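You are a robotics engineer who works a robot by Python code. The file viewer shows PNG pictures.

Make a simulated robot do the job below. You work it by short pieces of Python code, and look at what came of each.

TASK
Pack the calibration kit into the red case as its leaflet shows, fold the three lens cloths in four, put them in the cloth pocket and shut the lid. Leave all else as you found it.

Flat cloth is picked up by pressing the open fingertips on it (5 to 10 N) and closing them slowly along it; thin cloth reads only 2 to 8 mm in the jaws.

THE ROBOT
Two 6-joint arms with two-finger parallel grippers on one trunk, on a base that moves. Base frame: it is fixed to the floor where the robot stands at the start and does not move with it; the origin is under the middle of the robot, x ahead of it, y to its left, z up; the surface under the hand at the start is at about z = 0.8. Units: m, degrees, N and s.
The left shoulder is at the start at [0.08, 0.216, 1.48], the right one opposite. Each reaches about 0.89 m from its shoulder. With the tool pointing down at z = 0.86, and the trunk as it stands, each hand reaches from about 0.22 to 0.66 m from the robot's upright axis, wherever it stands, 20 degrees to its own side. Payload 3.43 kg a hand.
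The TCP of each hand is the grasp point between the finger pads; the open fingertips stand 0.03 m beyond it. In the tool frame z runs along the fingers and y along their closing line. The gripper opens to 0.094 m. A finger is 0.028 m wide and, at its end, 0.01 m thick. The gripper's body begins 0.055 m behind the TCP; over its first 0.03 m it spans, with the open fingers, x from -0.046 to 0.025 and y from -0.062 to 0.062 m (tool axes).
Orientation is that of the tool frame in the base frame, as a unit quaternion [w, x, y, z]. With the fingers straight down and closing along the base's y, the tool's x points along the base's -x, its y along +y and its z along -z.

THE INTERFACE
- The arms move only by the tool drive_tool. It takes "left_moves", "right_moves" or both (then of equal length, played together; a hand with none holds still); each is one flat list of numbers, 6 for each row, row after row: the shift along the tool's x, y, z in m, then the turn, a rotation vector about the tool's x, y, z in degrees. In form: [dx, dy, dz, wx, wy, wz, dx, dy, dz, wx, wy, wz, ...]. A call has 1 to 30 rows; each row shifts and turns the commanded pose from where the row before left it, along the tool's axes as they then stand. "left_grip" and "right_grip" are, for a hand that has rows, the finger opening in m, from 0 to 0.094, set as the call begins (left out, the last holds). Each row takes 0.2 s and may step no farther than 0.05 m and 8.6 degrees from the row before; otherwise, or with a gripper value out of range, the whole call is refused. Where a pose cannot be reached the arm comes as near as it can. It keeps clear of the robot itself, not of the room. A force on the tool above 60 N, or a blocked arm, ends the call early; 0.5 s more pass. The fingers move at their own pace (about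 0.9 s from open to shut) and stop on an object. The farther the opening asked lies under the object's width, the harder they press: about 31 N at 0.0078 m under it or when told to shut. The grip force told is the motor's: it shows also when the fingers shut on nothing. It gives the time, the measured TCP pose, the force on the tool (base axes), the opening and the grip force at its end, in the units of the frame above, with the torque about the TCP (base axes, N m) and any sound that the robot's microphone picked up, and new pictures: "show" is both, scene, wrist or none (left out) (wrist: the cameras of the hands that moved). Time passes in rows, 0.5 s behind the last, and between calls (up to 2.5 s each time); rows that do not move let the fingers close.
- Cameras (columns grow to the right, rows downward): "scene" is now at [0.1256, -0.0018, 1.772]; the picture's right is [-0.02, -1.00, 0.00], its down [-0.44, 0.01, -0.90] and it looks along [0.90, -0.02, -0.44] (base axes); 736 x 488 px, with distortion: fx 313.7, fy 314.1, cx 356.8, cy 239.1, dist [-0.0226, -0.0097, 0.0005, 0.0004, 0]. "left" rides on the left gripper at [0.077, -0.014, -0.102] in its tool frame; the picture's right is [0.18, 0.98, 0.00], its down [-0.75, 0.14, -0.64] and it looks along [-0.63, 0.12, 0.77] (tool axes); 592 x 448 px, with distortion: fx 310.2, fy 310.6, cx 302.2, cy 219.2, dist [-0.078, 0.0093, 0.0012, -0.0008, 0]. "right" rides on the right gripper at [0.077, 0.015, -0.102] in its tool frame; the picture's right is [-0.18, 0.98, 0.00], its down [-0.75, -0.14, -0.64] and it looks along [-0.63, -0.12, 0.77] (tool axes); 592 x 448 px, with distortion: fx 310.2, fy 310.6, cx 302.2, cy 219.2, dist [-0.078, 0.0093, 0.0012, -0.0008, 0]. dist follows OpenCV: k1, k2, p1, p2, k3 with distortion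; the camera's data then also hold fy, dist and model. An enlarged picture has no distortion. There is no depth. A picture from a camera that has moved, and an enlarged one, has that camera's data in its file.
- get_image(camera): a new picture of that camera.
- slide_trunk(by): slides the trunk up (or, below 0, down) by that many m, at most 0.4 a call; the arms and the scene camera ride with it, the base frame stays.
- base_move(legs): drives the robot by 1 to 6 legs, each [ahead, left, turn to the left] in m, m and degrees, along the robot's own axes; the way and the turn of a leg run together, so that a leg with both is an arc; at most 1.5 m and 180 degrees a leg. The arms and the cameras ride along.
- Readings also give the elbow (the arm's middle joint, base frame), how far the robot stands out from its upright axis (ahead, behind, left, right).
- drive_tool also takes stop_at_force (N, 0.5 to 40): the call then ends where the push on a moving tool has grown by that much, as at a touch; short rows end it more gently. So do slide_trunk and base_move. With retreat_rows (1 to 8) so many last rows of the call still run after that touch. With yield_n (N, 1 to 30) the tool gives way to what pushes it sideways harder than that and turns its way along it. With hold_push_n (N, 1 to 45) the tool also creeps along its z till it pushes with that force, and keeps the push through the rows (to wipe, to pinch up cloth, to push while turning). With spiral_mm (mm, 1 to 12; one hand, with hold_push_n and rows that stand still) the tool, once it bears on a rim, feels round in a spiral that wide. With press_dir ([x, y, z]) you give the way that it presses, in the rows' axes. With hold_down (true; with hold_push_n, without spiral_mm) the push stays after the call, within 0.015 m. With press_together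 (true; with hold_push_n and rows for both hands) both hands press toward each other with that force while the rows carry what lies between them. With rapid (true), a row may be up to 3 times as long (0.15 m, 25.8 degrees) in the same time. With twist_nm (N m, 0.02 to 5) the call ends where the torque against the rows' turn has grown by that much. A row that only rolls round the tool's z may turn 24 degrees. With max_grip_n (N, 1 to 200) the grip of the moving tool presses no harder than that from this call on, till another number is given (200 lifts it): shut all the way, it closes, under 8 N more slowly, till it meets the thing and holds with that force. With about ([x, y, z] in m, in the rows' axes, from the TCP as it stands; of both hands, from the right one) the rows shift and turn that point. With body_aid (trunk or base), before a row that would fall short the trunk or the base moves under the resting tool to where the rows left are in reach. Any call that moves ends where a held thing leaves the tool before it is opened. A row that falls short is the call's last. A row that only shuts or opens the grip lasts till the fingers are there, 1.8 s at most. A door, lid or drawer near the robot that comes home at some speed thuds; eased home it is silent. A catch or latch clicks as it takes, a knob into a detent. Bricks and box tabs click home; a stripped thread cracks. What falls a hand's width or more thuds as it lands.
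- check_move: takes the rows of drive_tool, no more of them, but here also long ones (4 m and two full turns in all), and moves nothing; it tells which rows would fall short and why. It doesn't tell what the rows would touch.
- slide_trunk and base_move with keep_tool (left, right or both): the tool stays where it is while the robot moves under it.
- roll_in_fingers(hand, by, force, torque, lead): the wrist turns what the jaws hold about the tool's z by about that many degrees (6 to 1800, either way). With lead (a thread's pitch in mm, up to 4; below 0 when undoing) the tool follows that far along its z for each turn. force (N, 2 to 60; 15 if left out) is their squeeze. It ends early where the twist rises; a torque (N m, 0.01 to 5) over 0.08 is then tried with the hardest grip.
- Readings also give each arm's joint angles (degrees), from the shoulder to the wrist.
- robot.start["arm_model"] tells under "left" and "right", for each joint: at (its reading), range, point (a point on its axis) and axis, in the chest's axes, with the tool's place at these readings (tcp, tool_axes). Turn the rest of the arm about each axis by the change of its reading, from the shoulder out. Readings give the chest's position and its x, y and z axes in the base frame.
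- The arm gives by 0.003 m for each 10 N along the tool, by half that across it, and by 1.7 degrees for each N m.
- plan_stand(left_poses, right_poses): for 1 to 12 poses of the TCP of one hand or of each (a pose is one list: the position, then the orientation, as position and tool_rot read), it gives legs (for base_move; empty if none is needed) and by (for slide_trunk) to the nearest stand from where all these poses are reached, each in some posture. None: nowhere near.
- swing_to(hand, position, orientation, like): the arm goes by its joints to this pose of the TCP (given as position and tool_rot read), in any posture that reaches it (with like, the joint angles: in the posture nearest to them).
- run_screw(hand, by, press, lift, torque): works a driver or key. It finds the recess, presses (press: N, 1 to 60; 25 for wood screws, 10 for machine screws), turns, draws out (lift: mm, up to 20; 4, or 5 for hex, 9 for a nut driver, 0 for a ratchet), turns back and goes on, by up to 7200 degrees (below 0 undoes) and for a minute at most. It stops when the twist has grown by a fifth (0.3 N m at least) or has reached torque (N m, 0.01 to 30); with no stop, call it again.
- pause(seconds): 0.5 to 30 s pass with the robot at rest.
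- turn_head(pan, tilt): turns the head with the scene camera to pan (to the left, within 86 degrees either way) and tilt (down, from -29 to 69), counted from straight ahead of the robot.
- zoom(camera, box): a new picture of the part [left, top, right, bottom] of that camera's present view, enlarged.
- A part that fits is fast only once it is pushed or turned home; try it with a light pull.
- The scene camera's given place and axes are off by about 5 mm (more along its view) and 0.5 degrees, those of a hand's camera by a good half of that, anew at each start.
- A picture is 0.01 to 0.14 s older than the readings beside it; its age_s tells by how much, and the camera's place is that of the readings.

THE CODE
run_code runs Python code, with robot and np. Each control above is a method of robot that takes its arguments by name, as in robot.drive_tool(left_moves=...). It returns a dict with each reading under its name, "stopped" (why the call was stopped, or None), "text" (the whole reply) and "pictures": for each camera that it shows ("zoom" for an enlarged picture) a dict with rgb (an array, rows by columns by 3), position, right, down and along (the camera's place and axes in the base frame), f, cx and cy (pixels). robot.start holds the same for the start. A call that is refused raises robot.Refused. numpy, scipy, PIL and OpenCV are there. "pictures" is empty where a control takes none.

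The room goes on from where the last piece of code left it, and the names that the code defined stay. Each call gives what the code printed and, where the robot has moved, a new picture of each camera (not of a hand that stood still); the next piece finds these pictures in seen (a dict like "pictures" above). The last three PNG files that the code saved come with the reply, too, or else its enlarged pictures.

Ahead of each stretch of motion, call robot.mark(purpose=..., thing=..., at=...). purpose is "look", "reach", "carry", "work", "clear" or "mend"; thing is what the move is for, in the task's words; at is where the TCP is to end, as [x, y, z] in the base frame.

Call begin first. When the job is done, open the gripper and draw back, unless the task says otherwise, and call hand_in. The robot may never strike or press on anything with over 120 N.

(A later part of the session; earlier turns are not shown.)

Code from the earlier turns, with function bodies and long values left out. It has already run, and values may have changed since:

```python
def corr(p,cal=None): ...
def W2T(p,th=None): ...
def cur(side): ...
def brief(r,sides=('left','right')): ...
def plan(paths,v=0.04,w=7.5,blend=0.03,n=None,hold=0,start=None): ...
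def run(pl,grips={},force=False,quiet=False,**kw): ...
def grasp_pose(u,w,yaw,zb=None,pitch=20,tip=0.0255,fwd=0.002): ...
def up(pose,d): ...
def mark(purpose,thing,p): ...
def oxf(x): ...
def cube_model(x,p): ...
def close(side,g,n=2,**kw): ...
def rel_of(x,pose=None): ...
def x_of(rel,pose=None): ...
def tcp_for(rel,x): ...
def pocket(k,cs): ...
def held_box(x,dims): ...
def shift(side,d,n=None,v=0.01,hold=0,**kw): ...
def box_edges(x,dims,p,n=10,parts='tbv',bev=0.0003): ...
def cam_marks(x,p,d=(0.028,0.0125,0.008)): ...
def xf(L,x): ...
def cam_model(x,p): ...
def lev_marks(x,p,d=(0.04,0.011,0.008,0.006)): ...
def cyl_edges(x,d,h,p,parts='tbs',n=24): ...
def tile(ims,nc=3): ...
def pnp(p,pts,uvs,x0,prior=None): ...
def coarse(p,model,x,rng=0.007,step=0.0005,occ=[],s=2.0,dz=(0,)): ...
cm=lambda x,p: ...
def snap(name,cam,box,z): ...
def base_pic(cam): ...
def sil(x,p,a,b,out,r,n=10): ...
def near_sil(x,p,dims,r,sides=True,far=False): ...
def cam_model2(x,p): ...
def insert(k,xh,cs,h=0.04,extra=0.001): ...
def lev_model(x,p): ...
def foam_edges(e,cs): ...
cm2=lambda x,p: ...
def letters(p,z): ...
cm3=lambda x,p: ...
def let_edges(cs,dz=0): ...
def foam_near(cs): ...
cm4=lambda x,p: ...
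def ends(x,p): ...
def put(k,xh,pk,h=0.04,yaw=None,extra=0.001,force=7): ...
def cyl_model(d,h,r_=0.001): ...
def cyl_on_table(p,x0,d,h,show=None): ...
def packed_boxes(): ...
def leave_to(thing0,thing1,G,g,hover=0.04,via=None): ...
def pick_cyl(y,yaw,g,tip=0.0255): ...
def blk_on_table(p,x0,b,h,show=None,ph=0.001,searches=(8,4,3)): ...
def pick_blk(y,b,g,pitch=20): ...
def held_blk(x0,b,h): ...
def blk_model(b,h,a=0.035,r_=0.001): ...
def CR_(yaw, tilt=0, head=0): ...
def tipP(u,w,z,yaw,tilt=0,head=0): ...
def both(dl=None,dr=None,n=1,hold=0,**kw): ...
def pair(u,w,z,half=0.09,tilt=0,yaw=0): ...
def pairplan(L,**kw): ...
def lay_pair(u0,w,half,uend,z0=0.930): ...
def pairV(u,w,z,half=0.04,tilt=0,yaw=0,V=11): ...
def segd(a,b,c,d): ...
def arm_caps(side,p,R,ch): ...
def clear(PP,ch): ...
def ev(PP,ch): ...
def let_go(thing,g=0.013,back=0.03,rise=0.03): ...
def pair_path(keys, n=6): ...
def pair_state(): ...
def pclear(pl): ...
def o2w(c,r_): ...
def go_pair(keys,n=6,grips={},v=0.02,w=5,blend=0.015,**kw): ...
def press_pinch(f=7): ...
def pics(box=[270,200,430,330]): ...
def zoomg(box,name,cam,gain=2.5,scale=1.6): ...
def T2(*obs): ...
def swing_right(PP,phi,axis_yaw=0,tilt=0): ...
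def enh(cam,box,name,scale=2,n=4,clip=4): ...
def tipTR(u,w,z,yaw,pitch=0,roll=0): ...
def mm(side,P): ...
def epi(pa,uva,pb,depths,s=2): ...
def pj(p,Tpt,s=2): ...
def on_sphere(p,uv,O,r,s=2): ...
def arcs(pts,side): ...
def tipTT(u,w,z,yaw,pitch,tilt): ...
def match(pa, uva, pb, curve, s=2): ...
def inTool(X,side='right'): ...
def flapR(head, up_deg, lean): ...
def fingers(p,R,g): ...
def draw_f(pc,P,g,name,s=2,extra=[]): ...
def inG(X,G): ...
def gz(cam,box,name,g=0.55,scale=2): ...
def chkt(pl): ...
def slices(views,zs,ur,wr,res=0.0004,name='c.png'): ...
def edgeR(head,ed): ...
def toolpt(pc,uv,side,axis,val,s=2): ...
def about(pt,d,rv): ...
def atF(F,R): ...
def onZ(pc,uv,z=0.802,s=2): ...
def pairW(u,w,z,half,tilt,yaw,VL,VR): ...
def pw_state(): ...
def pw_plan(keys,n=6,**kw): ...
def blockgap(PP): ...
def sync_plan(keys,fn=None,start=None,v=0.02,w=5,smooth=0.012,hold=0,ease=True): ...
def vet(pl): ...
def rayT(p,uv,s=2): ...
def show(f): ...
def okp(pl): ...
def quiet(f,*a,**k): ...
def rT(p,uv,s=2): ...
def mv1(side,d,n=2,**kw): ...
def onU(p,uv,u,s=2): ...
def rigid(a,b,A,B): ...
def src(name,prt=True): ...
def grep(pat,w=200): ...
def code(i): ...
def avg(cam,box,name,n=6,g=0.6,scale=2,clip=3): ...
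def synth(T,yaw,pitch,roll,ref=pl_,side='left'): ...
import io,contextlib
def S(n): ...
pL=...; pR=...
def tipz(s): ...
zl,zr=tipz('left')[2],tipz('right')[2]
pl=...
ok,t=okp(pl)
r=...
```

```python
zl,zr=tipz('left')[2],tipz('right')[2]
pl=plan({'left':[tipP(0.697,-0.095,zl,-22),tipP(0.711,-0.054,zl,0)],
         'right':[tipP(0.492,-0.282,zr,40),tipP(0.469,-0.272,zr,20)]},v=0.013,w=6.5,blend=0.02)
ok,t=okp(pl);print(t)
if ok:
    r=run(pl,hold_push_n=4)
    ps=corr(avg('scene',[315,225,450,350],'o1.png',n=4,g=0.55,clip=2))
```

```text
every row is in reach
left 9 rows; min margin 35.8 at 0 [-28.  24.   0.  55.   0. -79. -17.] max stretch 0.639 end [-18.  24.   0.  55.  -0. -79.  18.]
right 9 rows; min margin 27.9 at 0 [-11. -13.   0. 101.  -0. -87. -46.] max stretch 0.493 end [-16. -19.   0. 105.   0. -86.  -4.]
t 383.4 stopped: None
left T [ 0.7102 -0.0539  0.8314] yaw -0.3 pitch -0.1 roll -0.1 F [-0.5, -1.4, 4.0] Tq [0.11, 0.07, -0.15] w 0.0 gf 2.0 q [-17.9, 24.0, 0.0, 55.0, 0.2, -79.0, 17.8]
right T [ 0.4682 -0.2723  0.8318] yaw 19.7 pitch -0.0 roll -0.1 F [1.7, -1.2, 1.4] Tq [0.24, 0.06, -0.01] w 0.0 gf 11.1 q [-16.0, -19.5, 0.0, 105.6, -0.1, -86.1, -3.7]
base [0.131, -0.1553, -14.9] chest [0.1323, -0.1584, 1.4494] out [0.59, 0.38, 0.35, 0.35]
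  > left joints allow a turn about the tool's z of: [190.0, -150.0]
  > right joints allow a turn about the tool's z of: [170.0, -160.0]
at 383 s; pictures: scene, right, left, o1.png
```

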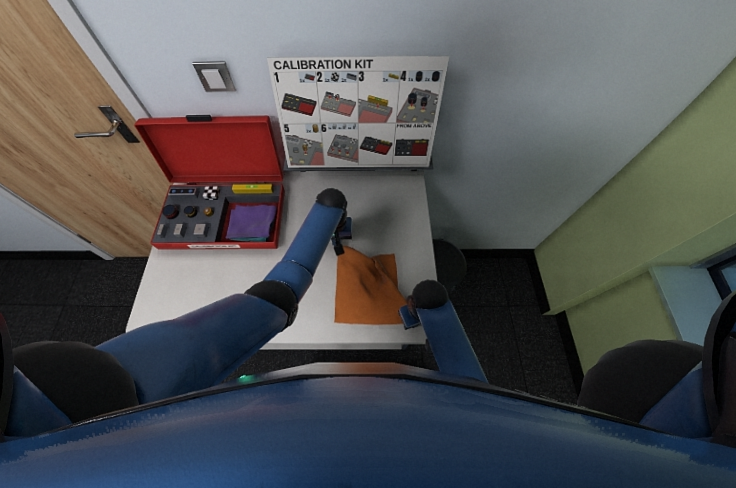

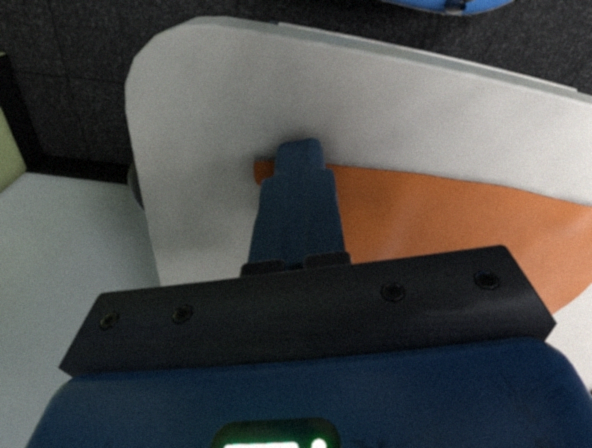

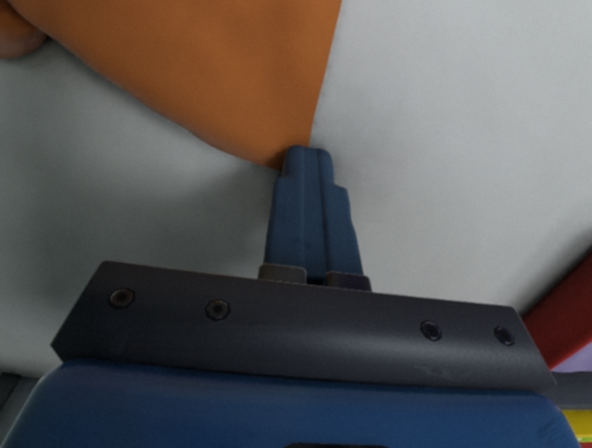

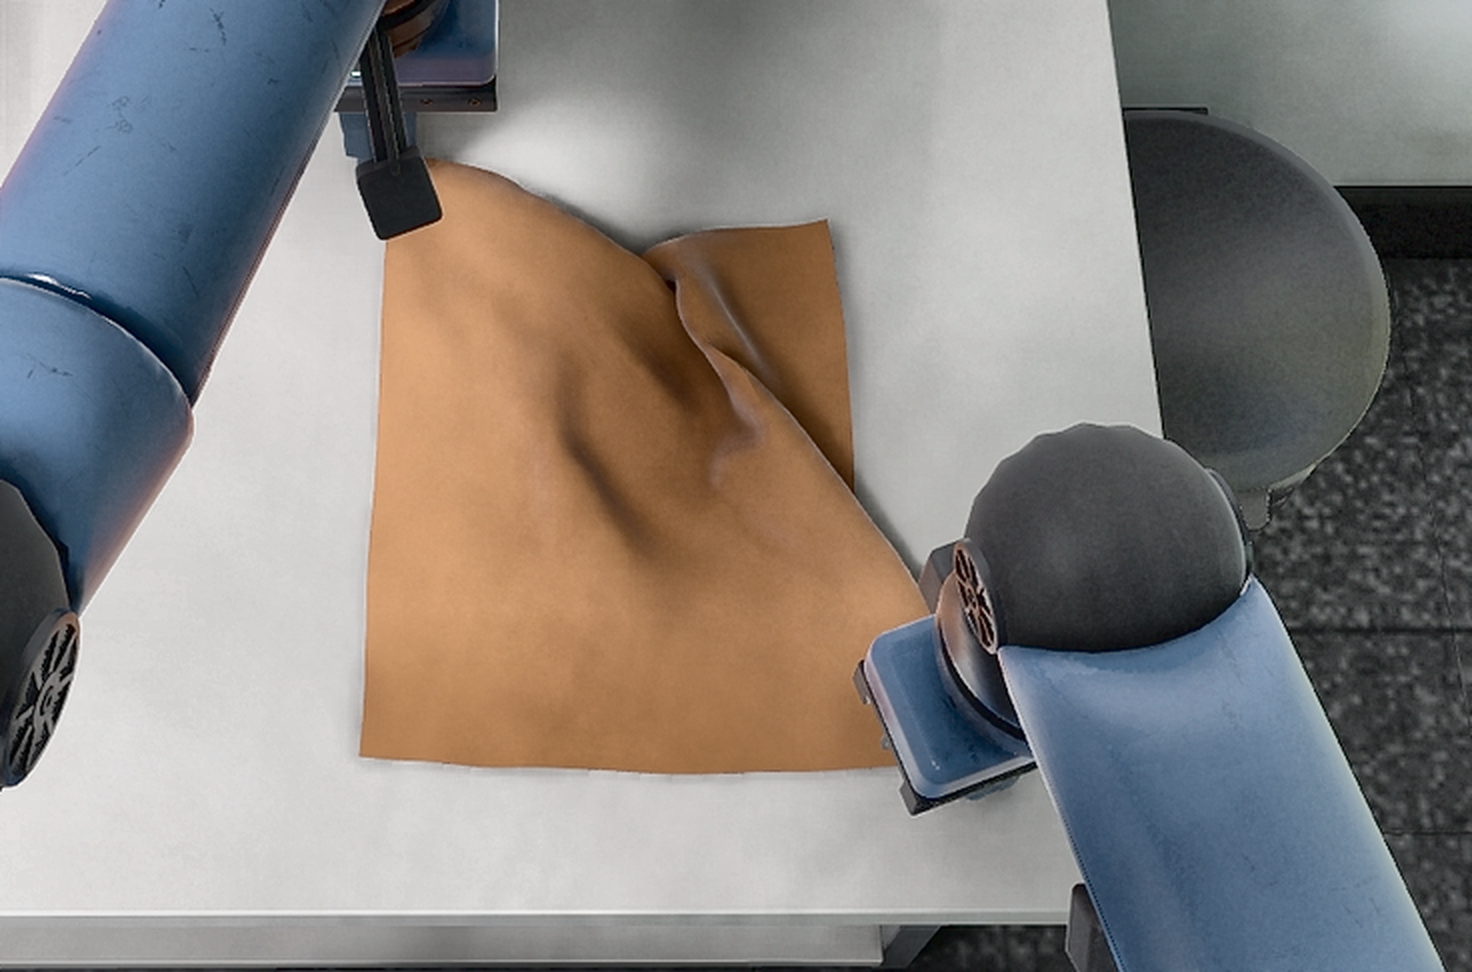

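```python
for n,uv in [('A',(361,756)),('ABmid',(680,773)),('AB r',(895,766)),('ADmid',(375,490)),('AD far',(386,245)),('C',(829,220)),('CD',(720,230)),('CB',(853,480)),('pleat',(690,237))]: print(n,onZ(ps,uv,0.802))
pL=corr(avg('left',[150,0,400,200],'l1.png',n=4,g=0.55,clip=2))
pR=corr(avg('right',[220,90,592,300],'r1.png',n=4,g=0.55,clip=2))
```

```text
A [ 0.468  -0.0515  0.802 ]
ABmid [ 0.4617 -0.1666  0.802 ]
AB r [ 0.464  -0.2441  0.802 ]
ADmid [ 0.5684 -0.0534  0.802 ]
AD far [ 0.6709 -0.0547  0.802 ]
C [ 0.6813 -0.2325  0.802 ]
CD [ 0.677  -0.1886  0.802 ]
CB [ 0.5719 -0.2355  0.802 ]
pleat [ 0.6739 -0.1765  0.802 ]
at 383 s; pictures: l1.png, r1.png
```

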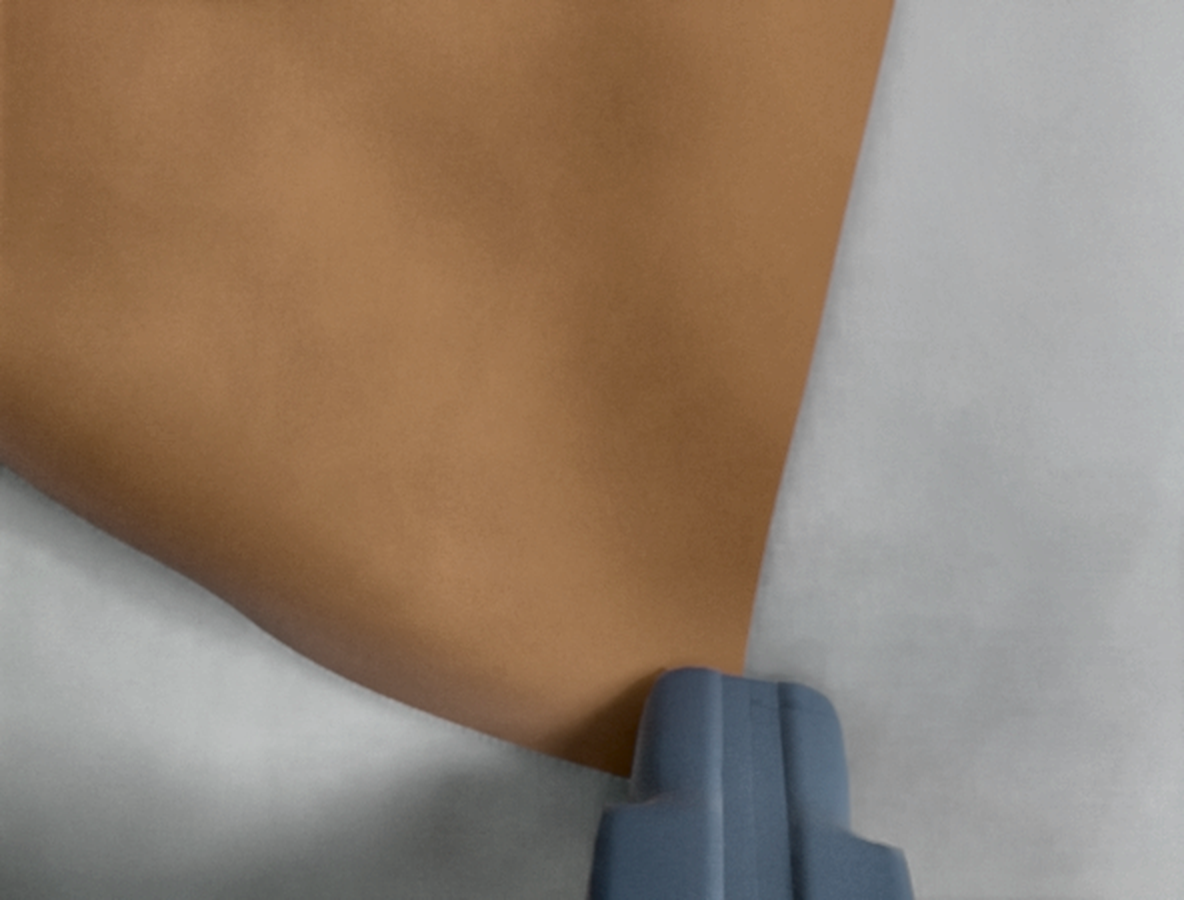

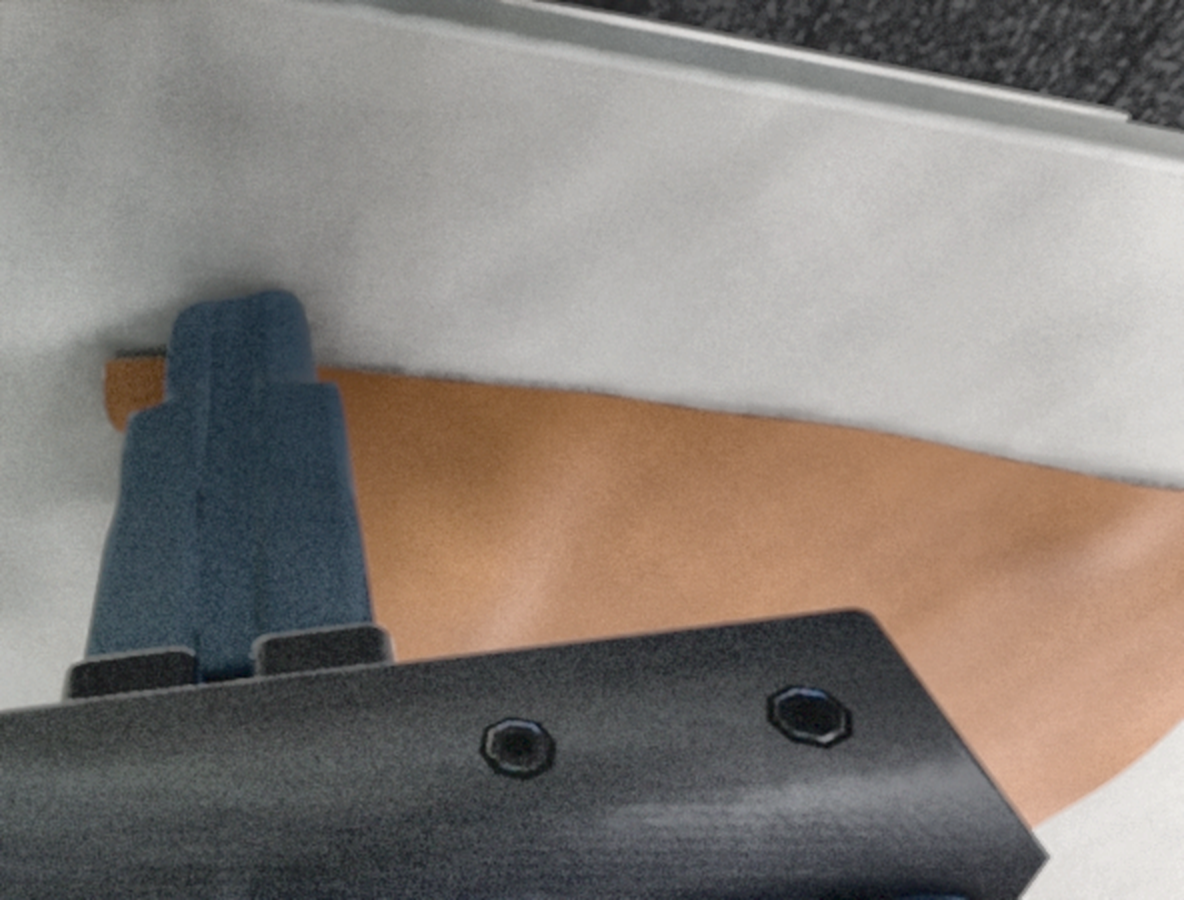

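```python
print('B',onZ(pR,(108,362)),onZ(pR,(600,394)),onZ(pR,(1180,490)))
for uv in [(892,5),(810,350),(745,665),(628,776),(500,738),(330,668),(10,470)]: print(uv,onZ(pL,uv))
zl,zr=tipz('left')[2],tipz('right')[2]
pl=plan({'left':[tipP(0.709,-0.054,0.822,-5),tipP(0.65,-0.07,0.835,-50),tipP(0.59,-0.087,0.825,-90),tipP(0.59,-0.087,0.812,-90)],
         'right':[tipP(0.470,-0.272,0.825,22),tipP(0.56,-0.262,0.862,55),tipP(0.66,-0.228,0.85,88),tipP(0.669,-0.2225,0.812,90)]},v=0.026,w=8,blend=0.015)
vet(pl)
```

```text
B [ 0.4694 -0.2959  0.802 ] [ 0.4619 -0.2143  0.802 ] [ 0.4638 -0.1028  0.802 ]
(892, 5) [ 0.6366 -0.0544  0.802 ]
(810, 350) [ 0.6626 -0.0552  0.802 ]
(745, 665) [ 0.6946 -0.055   0.802 ]
(628, 776) [ 0.7104 -0.0655  0.802 ]
(500, 738) [ 0.7081 -0.0803  0.802 ]
(330, 668) [ 0.7028 -0.0989  0.802 ]
(10, 470) [ 0.6871 -0.1295  0.802 ]
arm clearance 0.063 wr-wr row 10
left 13 rows; min margin 24.1 at 10 [-27.   7.   0.  84.   0. -91. -54.] max stretch 0.628 end [-28.   5.   0.  83.   0. -88. -62.]
right 13 rows; min margin 16.5 at 5 [-13.  -6.   0. 104.  -0. -98. -41.] max stretch 0.593 end [-15.  14.   0.  72.  -0. -86. -75.]
every row is in reach
block gap 54
at 383 s; pictures: scene
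```

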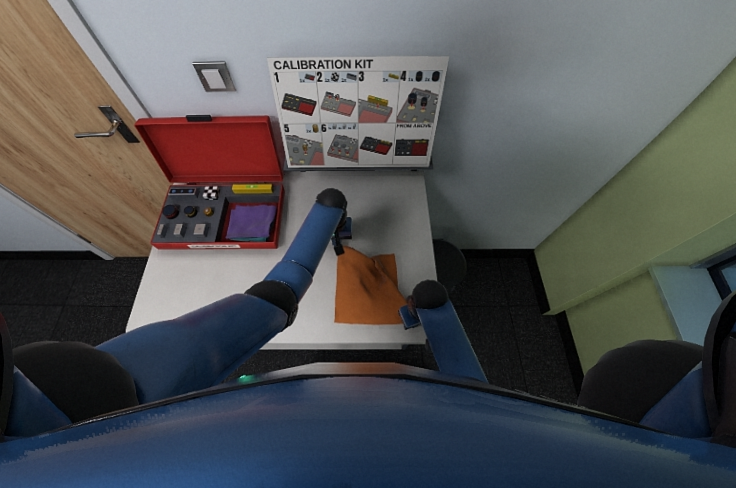

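```python
pl=plan({'left':[tipP(0.709,-0.054,0.822,-5),tipP(0.65,-0.07,0.84,-50),tipP(0.59,-0.0885,0.826,-90)],
         'right':[tipP(0.470,-0.272,0.825,22),tipP(0.56,-0.262,0.862,55),tipP(0.658,-0.228,0.85,86),tipP(0.668,-0.2225,0.822,90)]},v=0.028,w=8,blend=0.015)
ok,t=okp(pl);print(t)
if ok:
    mark('reach','orange lens cloth',tipP(0.668,-0.2225,0.8015,90)[0])
    r=run(pl)
    ps=corr(avg('scene',[315,225,450,350],'o1.png',n=4,g=0.55,clip=2))
    pR=corr(avg('right',[170,40,592,350],'r1.png',n=4,g=0.55,clip=2))
    pL=corr(avg('left',[0,0,592,330],'l1.png',n=4,g=0.55,clip=2))
```

```text
every row is in reach
left 13 rows; min margin 23.6 at 8 [-24.  10.   0.  81.   0. -91. -40.] max stretch 0.628 end [-28.   5.   0.  86.   0. -91. -62.]
right 13 rows; min margin 16.5 at 6 [-13.  -4.   0. 102.  -0. -98. -45.] max stretch 0.586 end [-15.  13.   0.  75.  -0. -88. -75.]
t 386.4 stopped: None
left T [ 0.5901 -0.0894  0.8546] yaw -89.7 pitch -0.2 roll 0.3 F [0.9, -0.2, -0.4] Tq [0.19, 0.25, 0.04] w 0.0 gf 2.1 q [-28.7, 5.3, 0.0, 85.6, -0.3, -90.7, -61.0]
right T [ 0.6674 -0.2216  0.8487] yaw 90.3 pitch -0.0 roll 0.3 F [0.1, -0.4, 0.0] Tq [-0.11, 0.19, 0.04] w 0.0 gf 11.4 q [-15.1, 13.3, 0.0, 74.1, 0.0, -87.6, -75.1]
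base [0.131, -0.1553, -14.9] chest [0.1325, -0.1584, 1.4494] out [0.55, 0.38, 0.35, 0.35]
  > left joints allow a turn about the tool's z of: [110.0, -230.0]
  > right joints allow a turn about the tool's z of: [240.0, -90.0]
at 386 s; pictures: scene, right, left, o1.png, r1.png, l1.png
```

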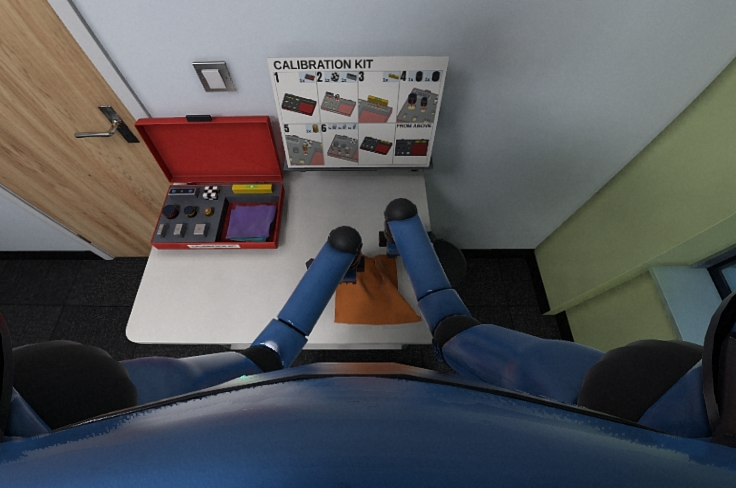

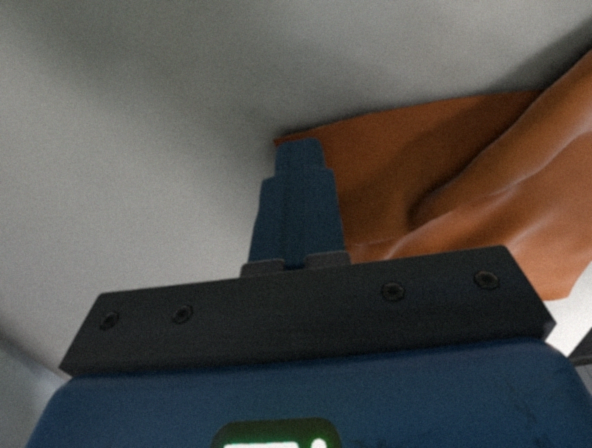

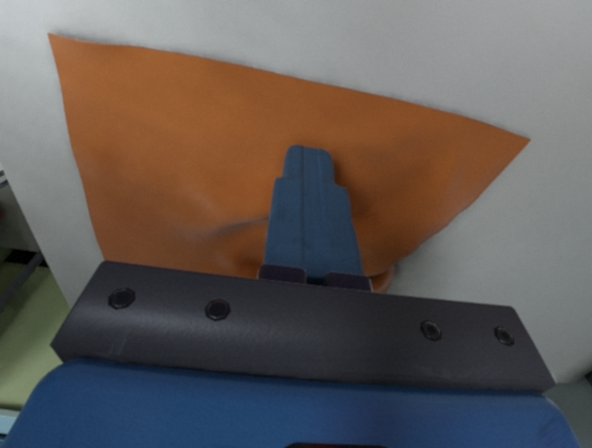

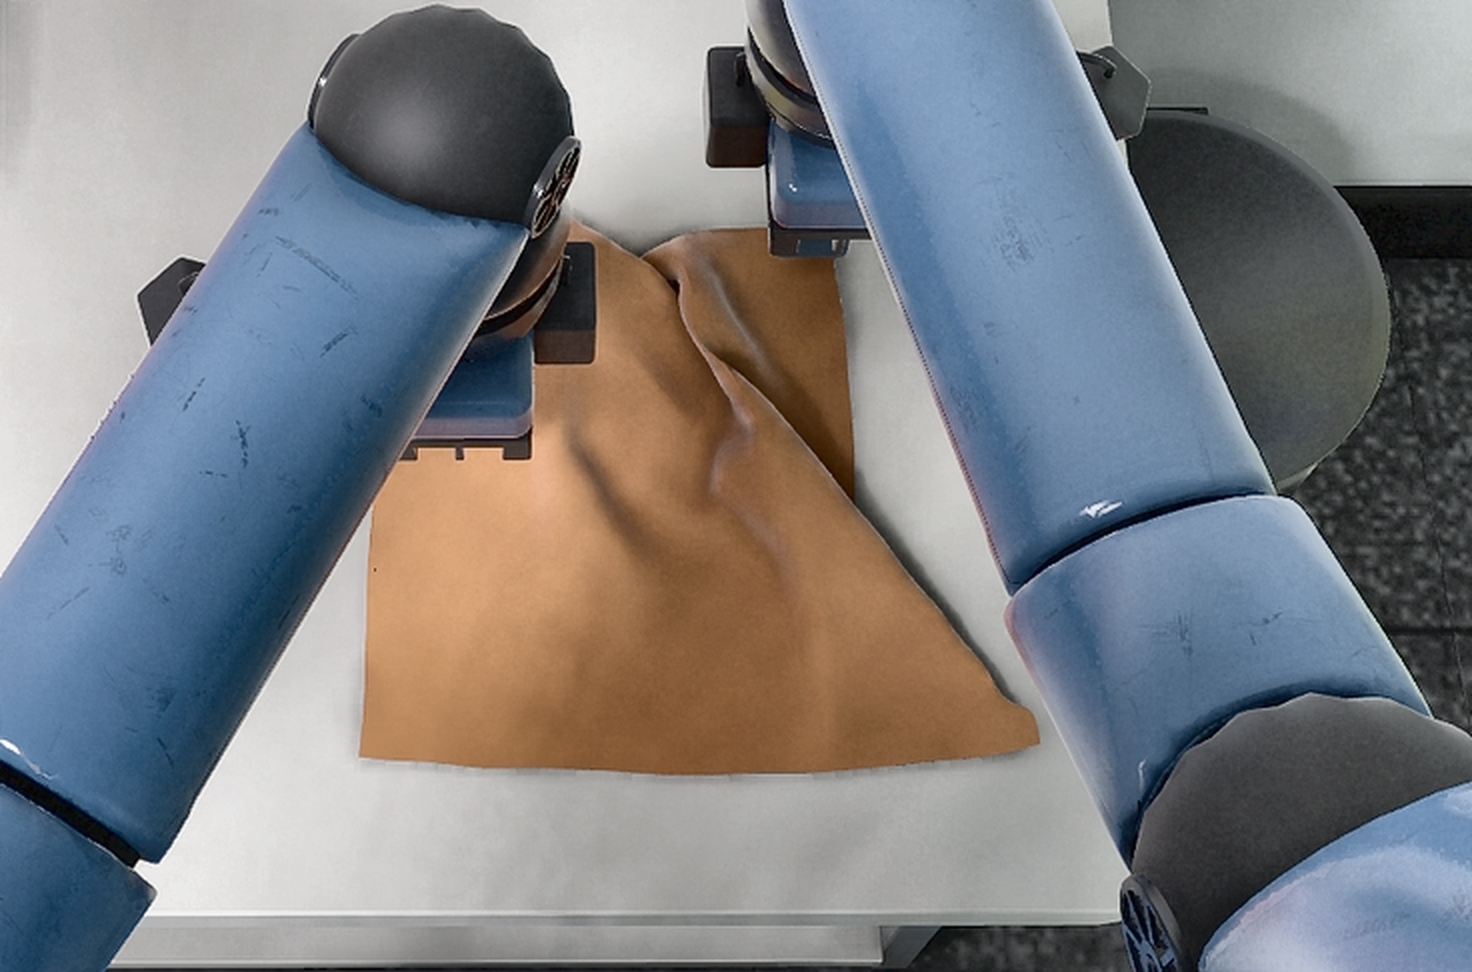

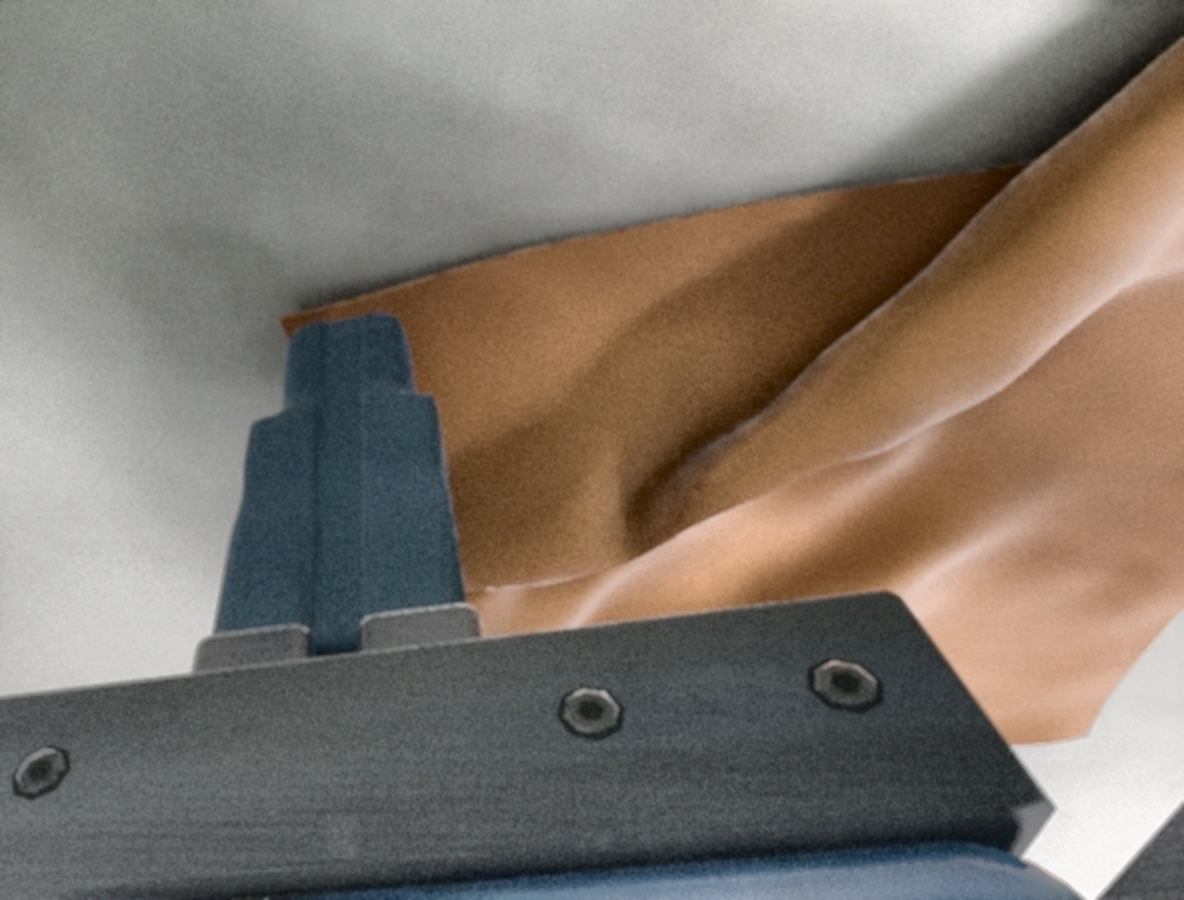

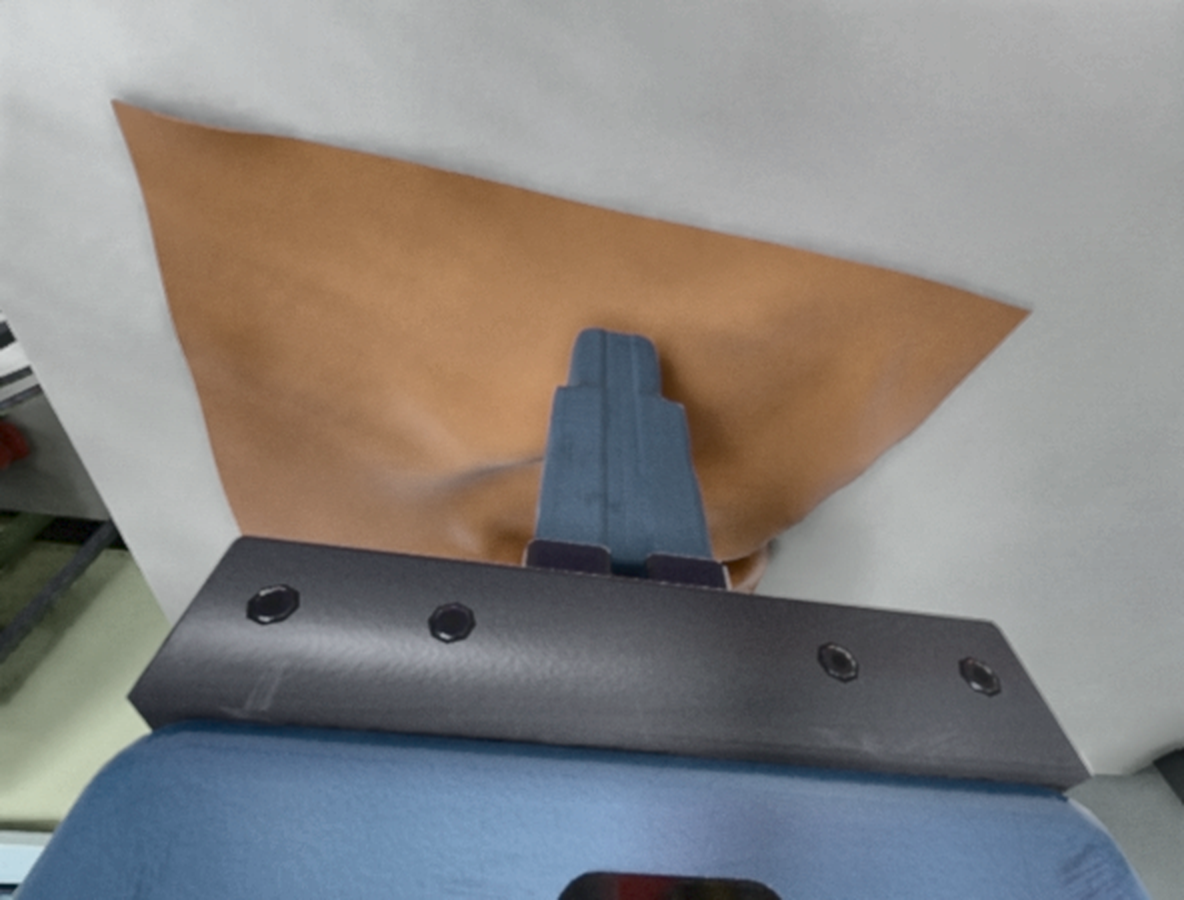

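```python
A=onZ(pL,(112,100));D=onZ(pL,(1031,312));print(A,D,(A+D)/2,np.linalg.norm(A-D),onZ(pL,(600,208)))
print('C',onZ(pR,(281,319)),onZ(pR,(1020,166)),'B',onZ(ps,(1040,742)),'A',onZ(ps,(361,756)))
for s in ('left','right'): print(tipz(s))
```

```text
[ 0.4651 -0.0501  0.802 ] [ 0.7118 -0.0575  0.802 ] [ 0.5885 -0.0538  0.802 ] 0.24681096004837383 [ 0.5809 -0.0525  0.802 ]
C [ 0.6815 -0.2303  0.802 ] [ 0.5458 -0.2354  0.802 ] B [ 0.4727 -0.2971  0.802 ] A [ 0.4682 -0.0515  0.802 ]
[ 0.5903 -0.0892  0.8246]
[ 0.6673 -0.2216  0.8187]
at 386 s; pictures: none, as the robot has not moved
```

```python
pl=plan({'left':[tipP(0.5875,-0.088,0.812,-92),tipP(0.5875,-0.088,0.8035,-92)],'right':[tipP(0.668,-0.2205,0.81,90),tipP(0.668,-0.2205,0.8035,90)]},v=0.007,w=5,blend=0.004)
r=run(pl,grips={'left':0.044})
mark('work','orange lens cloth',tipP(0.692,-0.297,0.8015,86)[0])
r=both([0,0,0],[0,0,0],n=3,hold_push_n=4); brief(r)
zl,zr=tipz('left')[2],tipz('right')[2]
pl=plan({'right':[tipP(0.684,-0.255,zr,88),tipP(0.692,-0.2965,zr,86)]},v=0.012,w=5,blend=0.02)
pl['left']=[cur('left')]*len(pl['right'])
ok,t=okp(pl);print(t)
if ok:
    r=run(pl,hold_push_n=4)
    ps=corr(avg('scene',[315,225,450,350],'o1.png',n=4,g=0.55,clip=2))
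    pR=corr(avg('right',[170,40,592,350],'r1.png',n=4,g=0.55,clip=2))
    pL=corr(avg('left',[0,0,592,330],'l1.png',n=4,g=0.55,clip=2))
```

```text
left 5 rows; min margin 24.8 at 0 [-29.   5.   0.  85.  -0. -90. -62.] max stretch 0.564 end [-29.   5.   0.  82.   0. -87. -63.]
right 5 rows; min margin 27.9 at 0 [-15.  13.   0.  74.   0. -87. -75.] max stretch 0.599 end [-15.  14.   0.  70.  -0. -84. -75.]
t 387.7 stopped: None
left T [ 0.5876 -0.0874  0.8328] yaw -92.0 pitch 0.3 roll 0.2 F [0.5, -0.8, 0.6] Tq [0.18, 0.17, 0.04] w 0.0438 gf 0.1 q [-28.4, 5.1, 0.0, 81.8, 0.2, -86.6, -63.7]
right T [ 0.6689 -0.2207  0.8335] yaw 90.1 pitch -0.0 roll 0.2 F [-0.1, -0.9, 0.4] Tq [0.16, -0.06, 0.01] w 0.0 gf 11.3 q [-15.2, 14.1, 0.0, 70.3, 0.0, -84.5, -74.9]
base [0.131, -0.1553, -14.9] chest [0.1327, -0.1585, 1.4494] out [0.55, 0.38, 0.35, 0.35]
  > left joints allow a turn about the tool's z of: [100.0, -230.0]
  > right joints allow a turn about the tool's z of: [240.0, -90.0]
t 388.5 stopped: None
left T [ 0.5879 -0.0874  0.8315] yaw -92.0 pitch 0.4 roll 0.3 F [1.2, -2.0, 3.0] Tq [0.31, 0.2, 0.01] w 0.0436 gf 0.2 q [-28.4, 5.3, 0.0, 81.4, 0.2, -86.3, -63.7]
right T [ 0.6687 -0.2205  0.8319] yaw 90.1 pitch -0.0 roll 0.2 F [-0.5, -0.5, 3.3] Tq [0.09, 0.07, -0.02] w 0.0 gf 11.3 q [-15.2, 14.1, 0.0, 69.8, 0.0, -84.1, -74.9]
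base [0.131, -0.1553, -14.9] chest [0.1322, -0.1581, 1.4495] out [0.55, 0.38, 0.35, 0.35]
  > left joints allow a turn about the tool's z of: [100.0, -230.0]
  > right joints allow a turn about the tool's z of: [240.0, -90.0]
every row is in reach
right 8 rows; min margin 31.1 at 0 [-14.  14.   0.  69.   0. -84. -75.] max stretch 0.608 end [ -5.  16.   0.  67.   0. -83. -81.]
left 8 rows; min margin 28.8 at 0 [-28.   5.   0.  81.   0. -86. -64.] max stretch 0.565 end [-28.   5.   0.  81.   0. -86. -64.]
t 390.6 stopped: None
right T [ 0.6916 -0.2962  0.8319] yaw 86.0 pitch 0.0 roll -0.2 F [1.1, 1.2, 2.7] Tq [-0.04, 0.18, -0.08] w 0.0 gf 12.1 q [-5.0, 15.7, 0.0, 67.7, 0.0, -83.3, -81.0]
left T [ 0.5879 -0.0874  0.8314] yaw -92.0 pitch 0.3 roll 0.2 F [1.1, -2.1, 4.1] Tq [0.31, 0.21, 0.01] w 0.0436 gf 0.0 q [-28.4, 5.3, 0.0, 81.3, 0.2, -86.3, -63.7]
base [0.131, -0.1553, -14.9] chest [0.1323, -0.158, 1.4494] out [0.57, 0.38, 0.35, 0.35]
  > left joints allow a turn about the tool's z of: [100.0, -230.0]
  > right joints allow a turn about the tool's z of: [250.0, -90.0]
at 391 s; pictures: scene, right, left, o1.png, r1.png, l1.png
```

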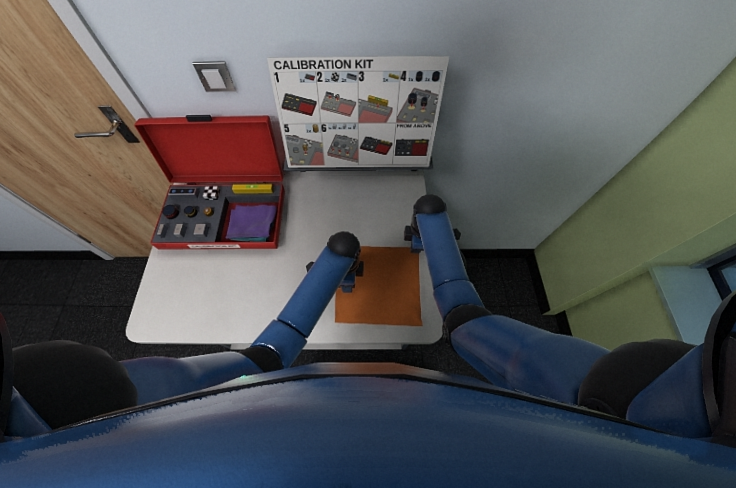

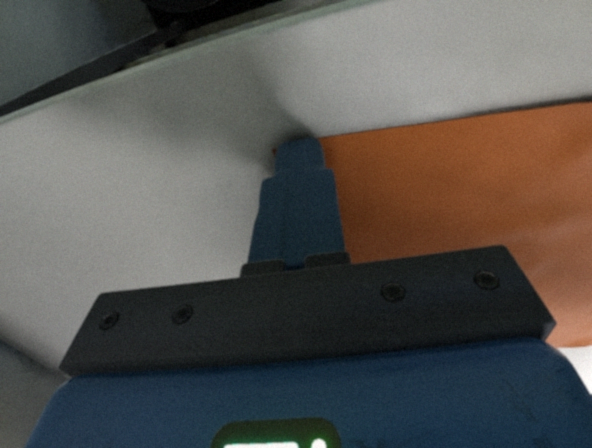

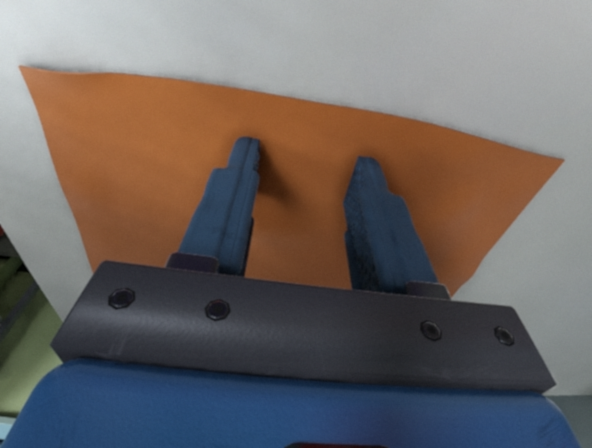

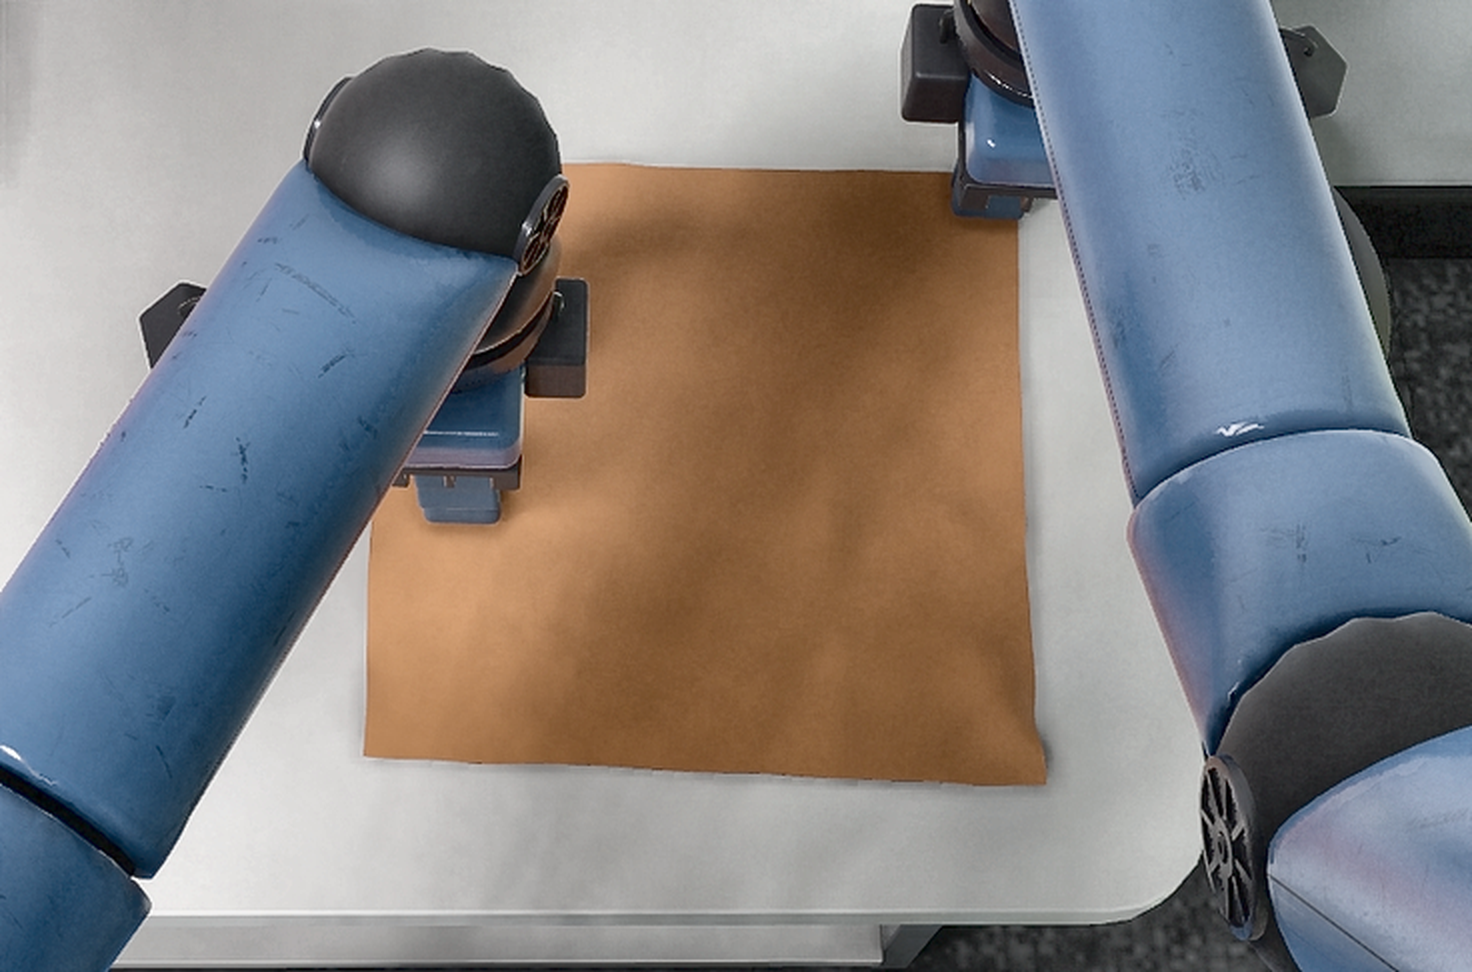

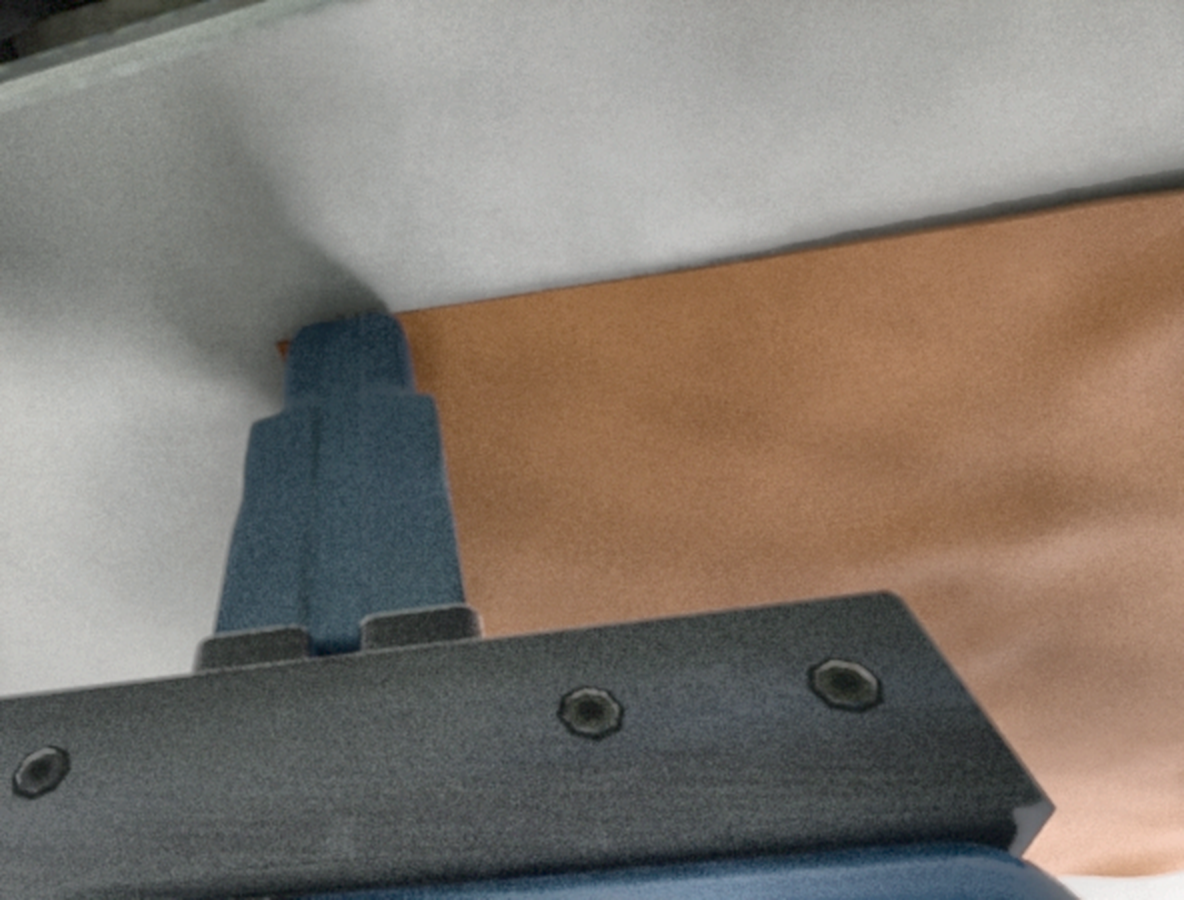

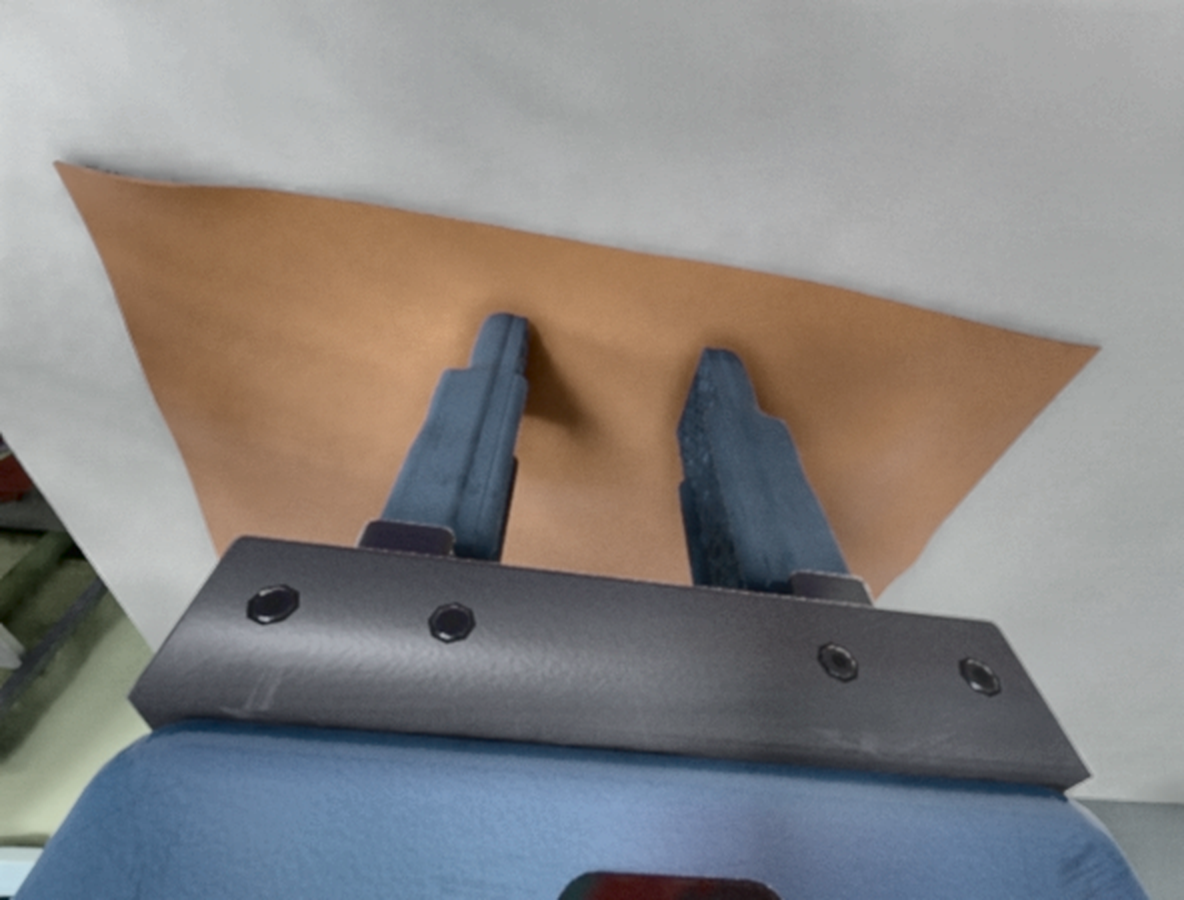

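```python
A=onZ(pL,(54,162));D=onZ(pL,(1101,348));print('A',A,'D',D,(A+D)/2,np.linalg.norm(A-D))
C=onZ(pR,(276,343));B=onZ(ps,(1045,785));print('C',C,'B',B,(B+C)/2,np.linalg.norm(B-C),'A sc',onZ(ps,(365,755)),'far',onZ(ps,(570,164)),onZ(ps,(950,172)),'right',onZ(ps,(1020,400)))
for s in ('left','right'): print(tipz(s))
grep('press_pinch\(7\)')
```

```text
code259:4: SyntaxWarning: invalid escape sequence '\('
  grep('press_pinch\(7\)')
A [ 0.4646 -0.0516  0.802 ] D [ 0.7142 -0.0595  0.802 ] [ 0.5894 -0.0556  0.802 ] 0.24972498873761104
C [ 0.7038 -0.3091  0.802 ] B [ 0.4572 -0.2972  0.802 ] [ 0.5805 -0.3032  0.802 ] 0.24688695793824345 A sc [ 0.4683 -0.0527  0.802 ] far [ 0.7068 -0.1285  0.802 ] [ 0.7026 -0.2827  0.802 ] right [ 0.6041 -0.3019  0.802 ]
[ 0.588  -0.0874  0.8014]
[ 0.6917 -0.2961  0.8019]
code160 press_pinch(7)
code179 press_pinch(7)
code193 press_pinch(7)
at 391 s; pictures: none, as the robot has not moved
```

```python
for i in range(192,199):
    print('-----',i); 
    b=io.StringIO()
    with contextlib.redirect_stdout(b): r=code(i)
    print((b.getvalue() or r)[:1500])
```

```text
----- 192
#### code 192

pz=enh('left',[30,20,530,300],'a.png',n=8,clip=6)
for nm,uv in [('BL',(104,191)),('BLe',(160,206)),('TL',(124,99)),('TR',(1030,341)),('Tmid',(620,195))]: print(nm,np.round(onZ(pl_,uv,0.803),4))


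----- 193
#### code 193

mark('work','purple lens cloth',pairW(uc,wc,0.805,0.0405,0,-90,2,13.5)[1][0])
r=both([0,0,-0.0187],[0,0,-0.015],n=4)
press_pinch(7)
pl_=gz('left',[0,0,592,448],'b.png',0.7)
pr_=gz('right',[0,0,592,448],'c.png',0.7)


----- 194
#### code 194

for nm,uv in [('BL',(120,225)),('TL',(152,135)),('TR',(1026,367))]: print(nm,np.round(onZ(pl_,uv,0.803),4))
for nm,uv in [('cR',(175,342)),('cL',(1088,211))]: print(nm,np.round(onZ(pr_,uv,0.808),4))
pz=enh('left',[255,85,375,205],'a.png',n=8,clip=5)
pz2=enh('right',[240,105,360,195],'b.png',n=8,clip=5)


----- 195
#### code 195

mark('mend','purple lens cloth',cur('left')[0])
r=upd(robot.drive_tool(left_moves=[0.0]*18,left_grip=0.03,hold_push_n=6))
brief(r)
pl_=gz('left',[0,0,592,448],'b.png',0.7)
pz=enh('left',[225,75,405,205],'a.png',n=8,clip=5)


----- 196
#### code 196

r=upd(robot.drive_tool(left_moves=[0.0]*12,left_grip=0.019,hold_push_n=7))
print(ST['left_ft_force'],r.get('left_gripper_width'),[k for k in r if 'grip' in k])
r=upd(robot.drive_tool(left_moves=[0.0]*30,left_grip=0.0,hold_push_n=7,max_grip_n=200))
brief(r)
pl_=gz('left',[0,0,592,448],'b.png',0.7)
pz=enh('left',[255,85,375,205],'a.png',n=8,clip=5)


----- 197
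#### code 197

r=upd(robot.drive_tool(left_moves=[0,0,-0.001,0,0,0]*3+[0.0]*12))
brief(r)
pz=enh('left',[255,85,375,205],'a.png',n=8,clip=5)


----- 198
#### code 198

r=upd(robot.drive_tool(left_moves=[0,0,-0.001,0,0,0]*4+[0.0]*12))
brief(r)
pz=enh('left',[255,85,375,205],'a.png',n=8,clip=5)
at 391 s; pictures: none, as the robot has not moved
```

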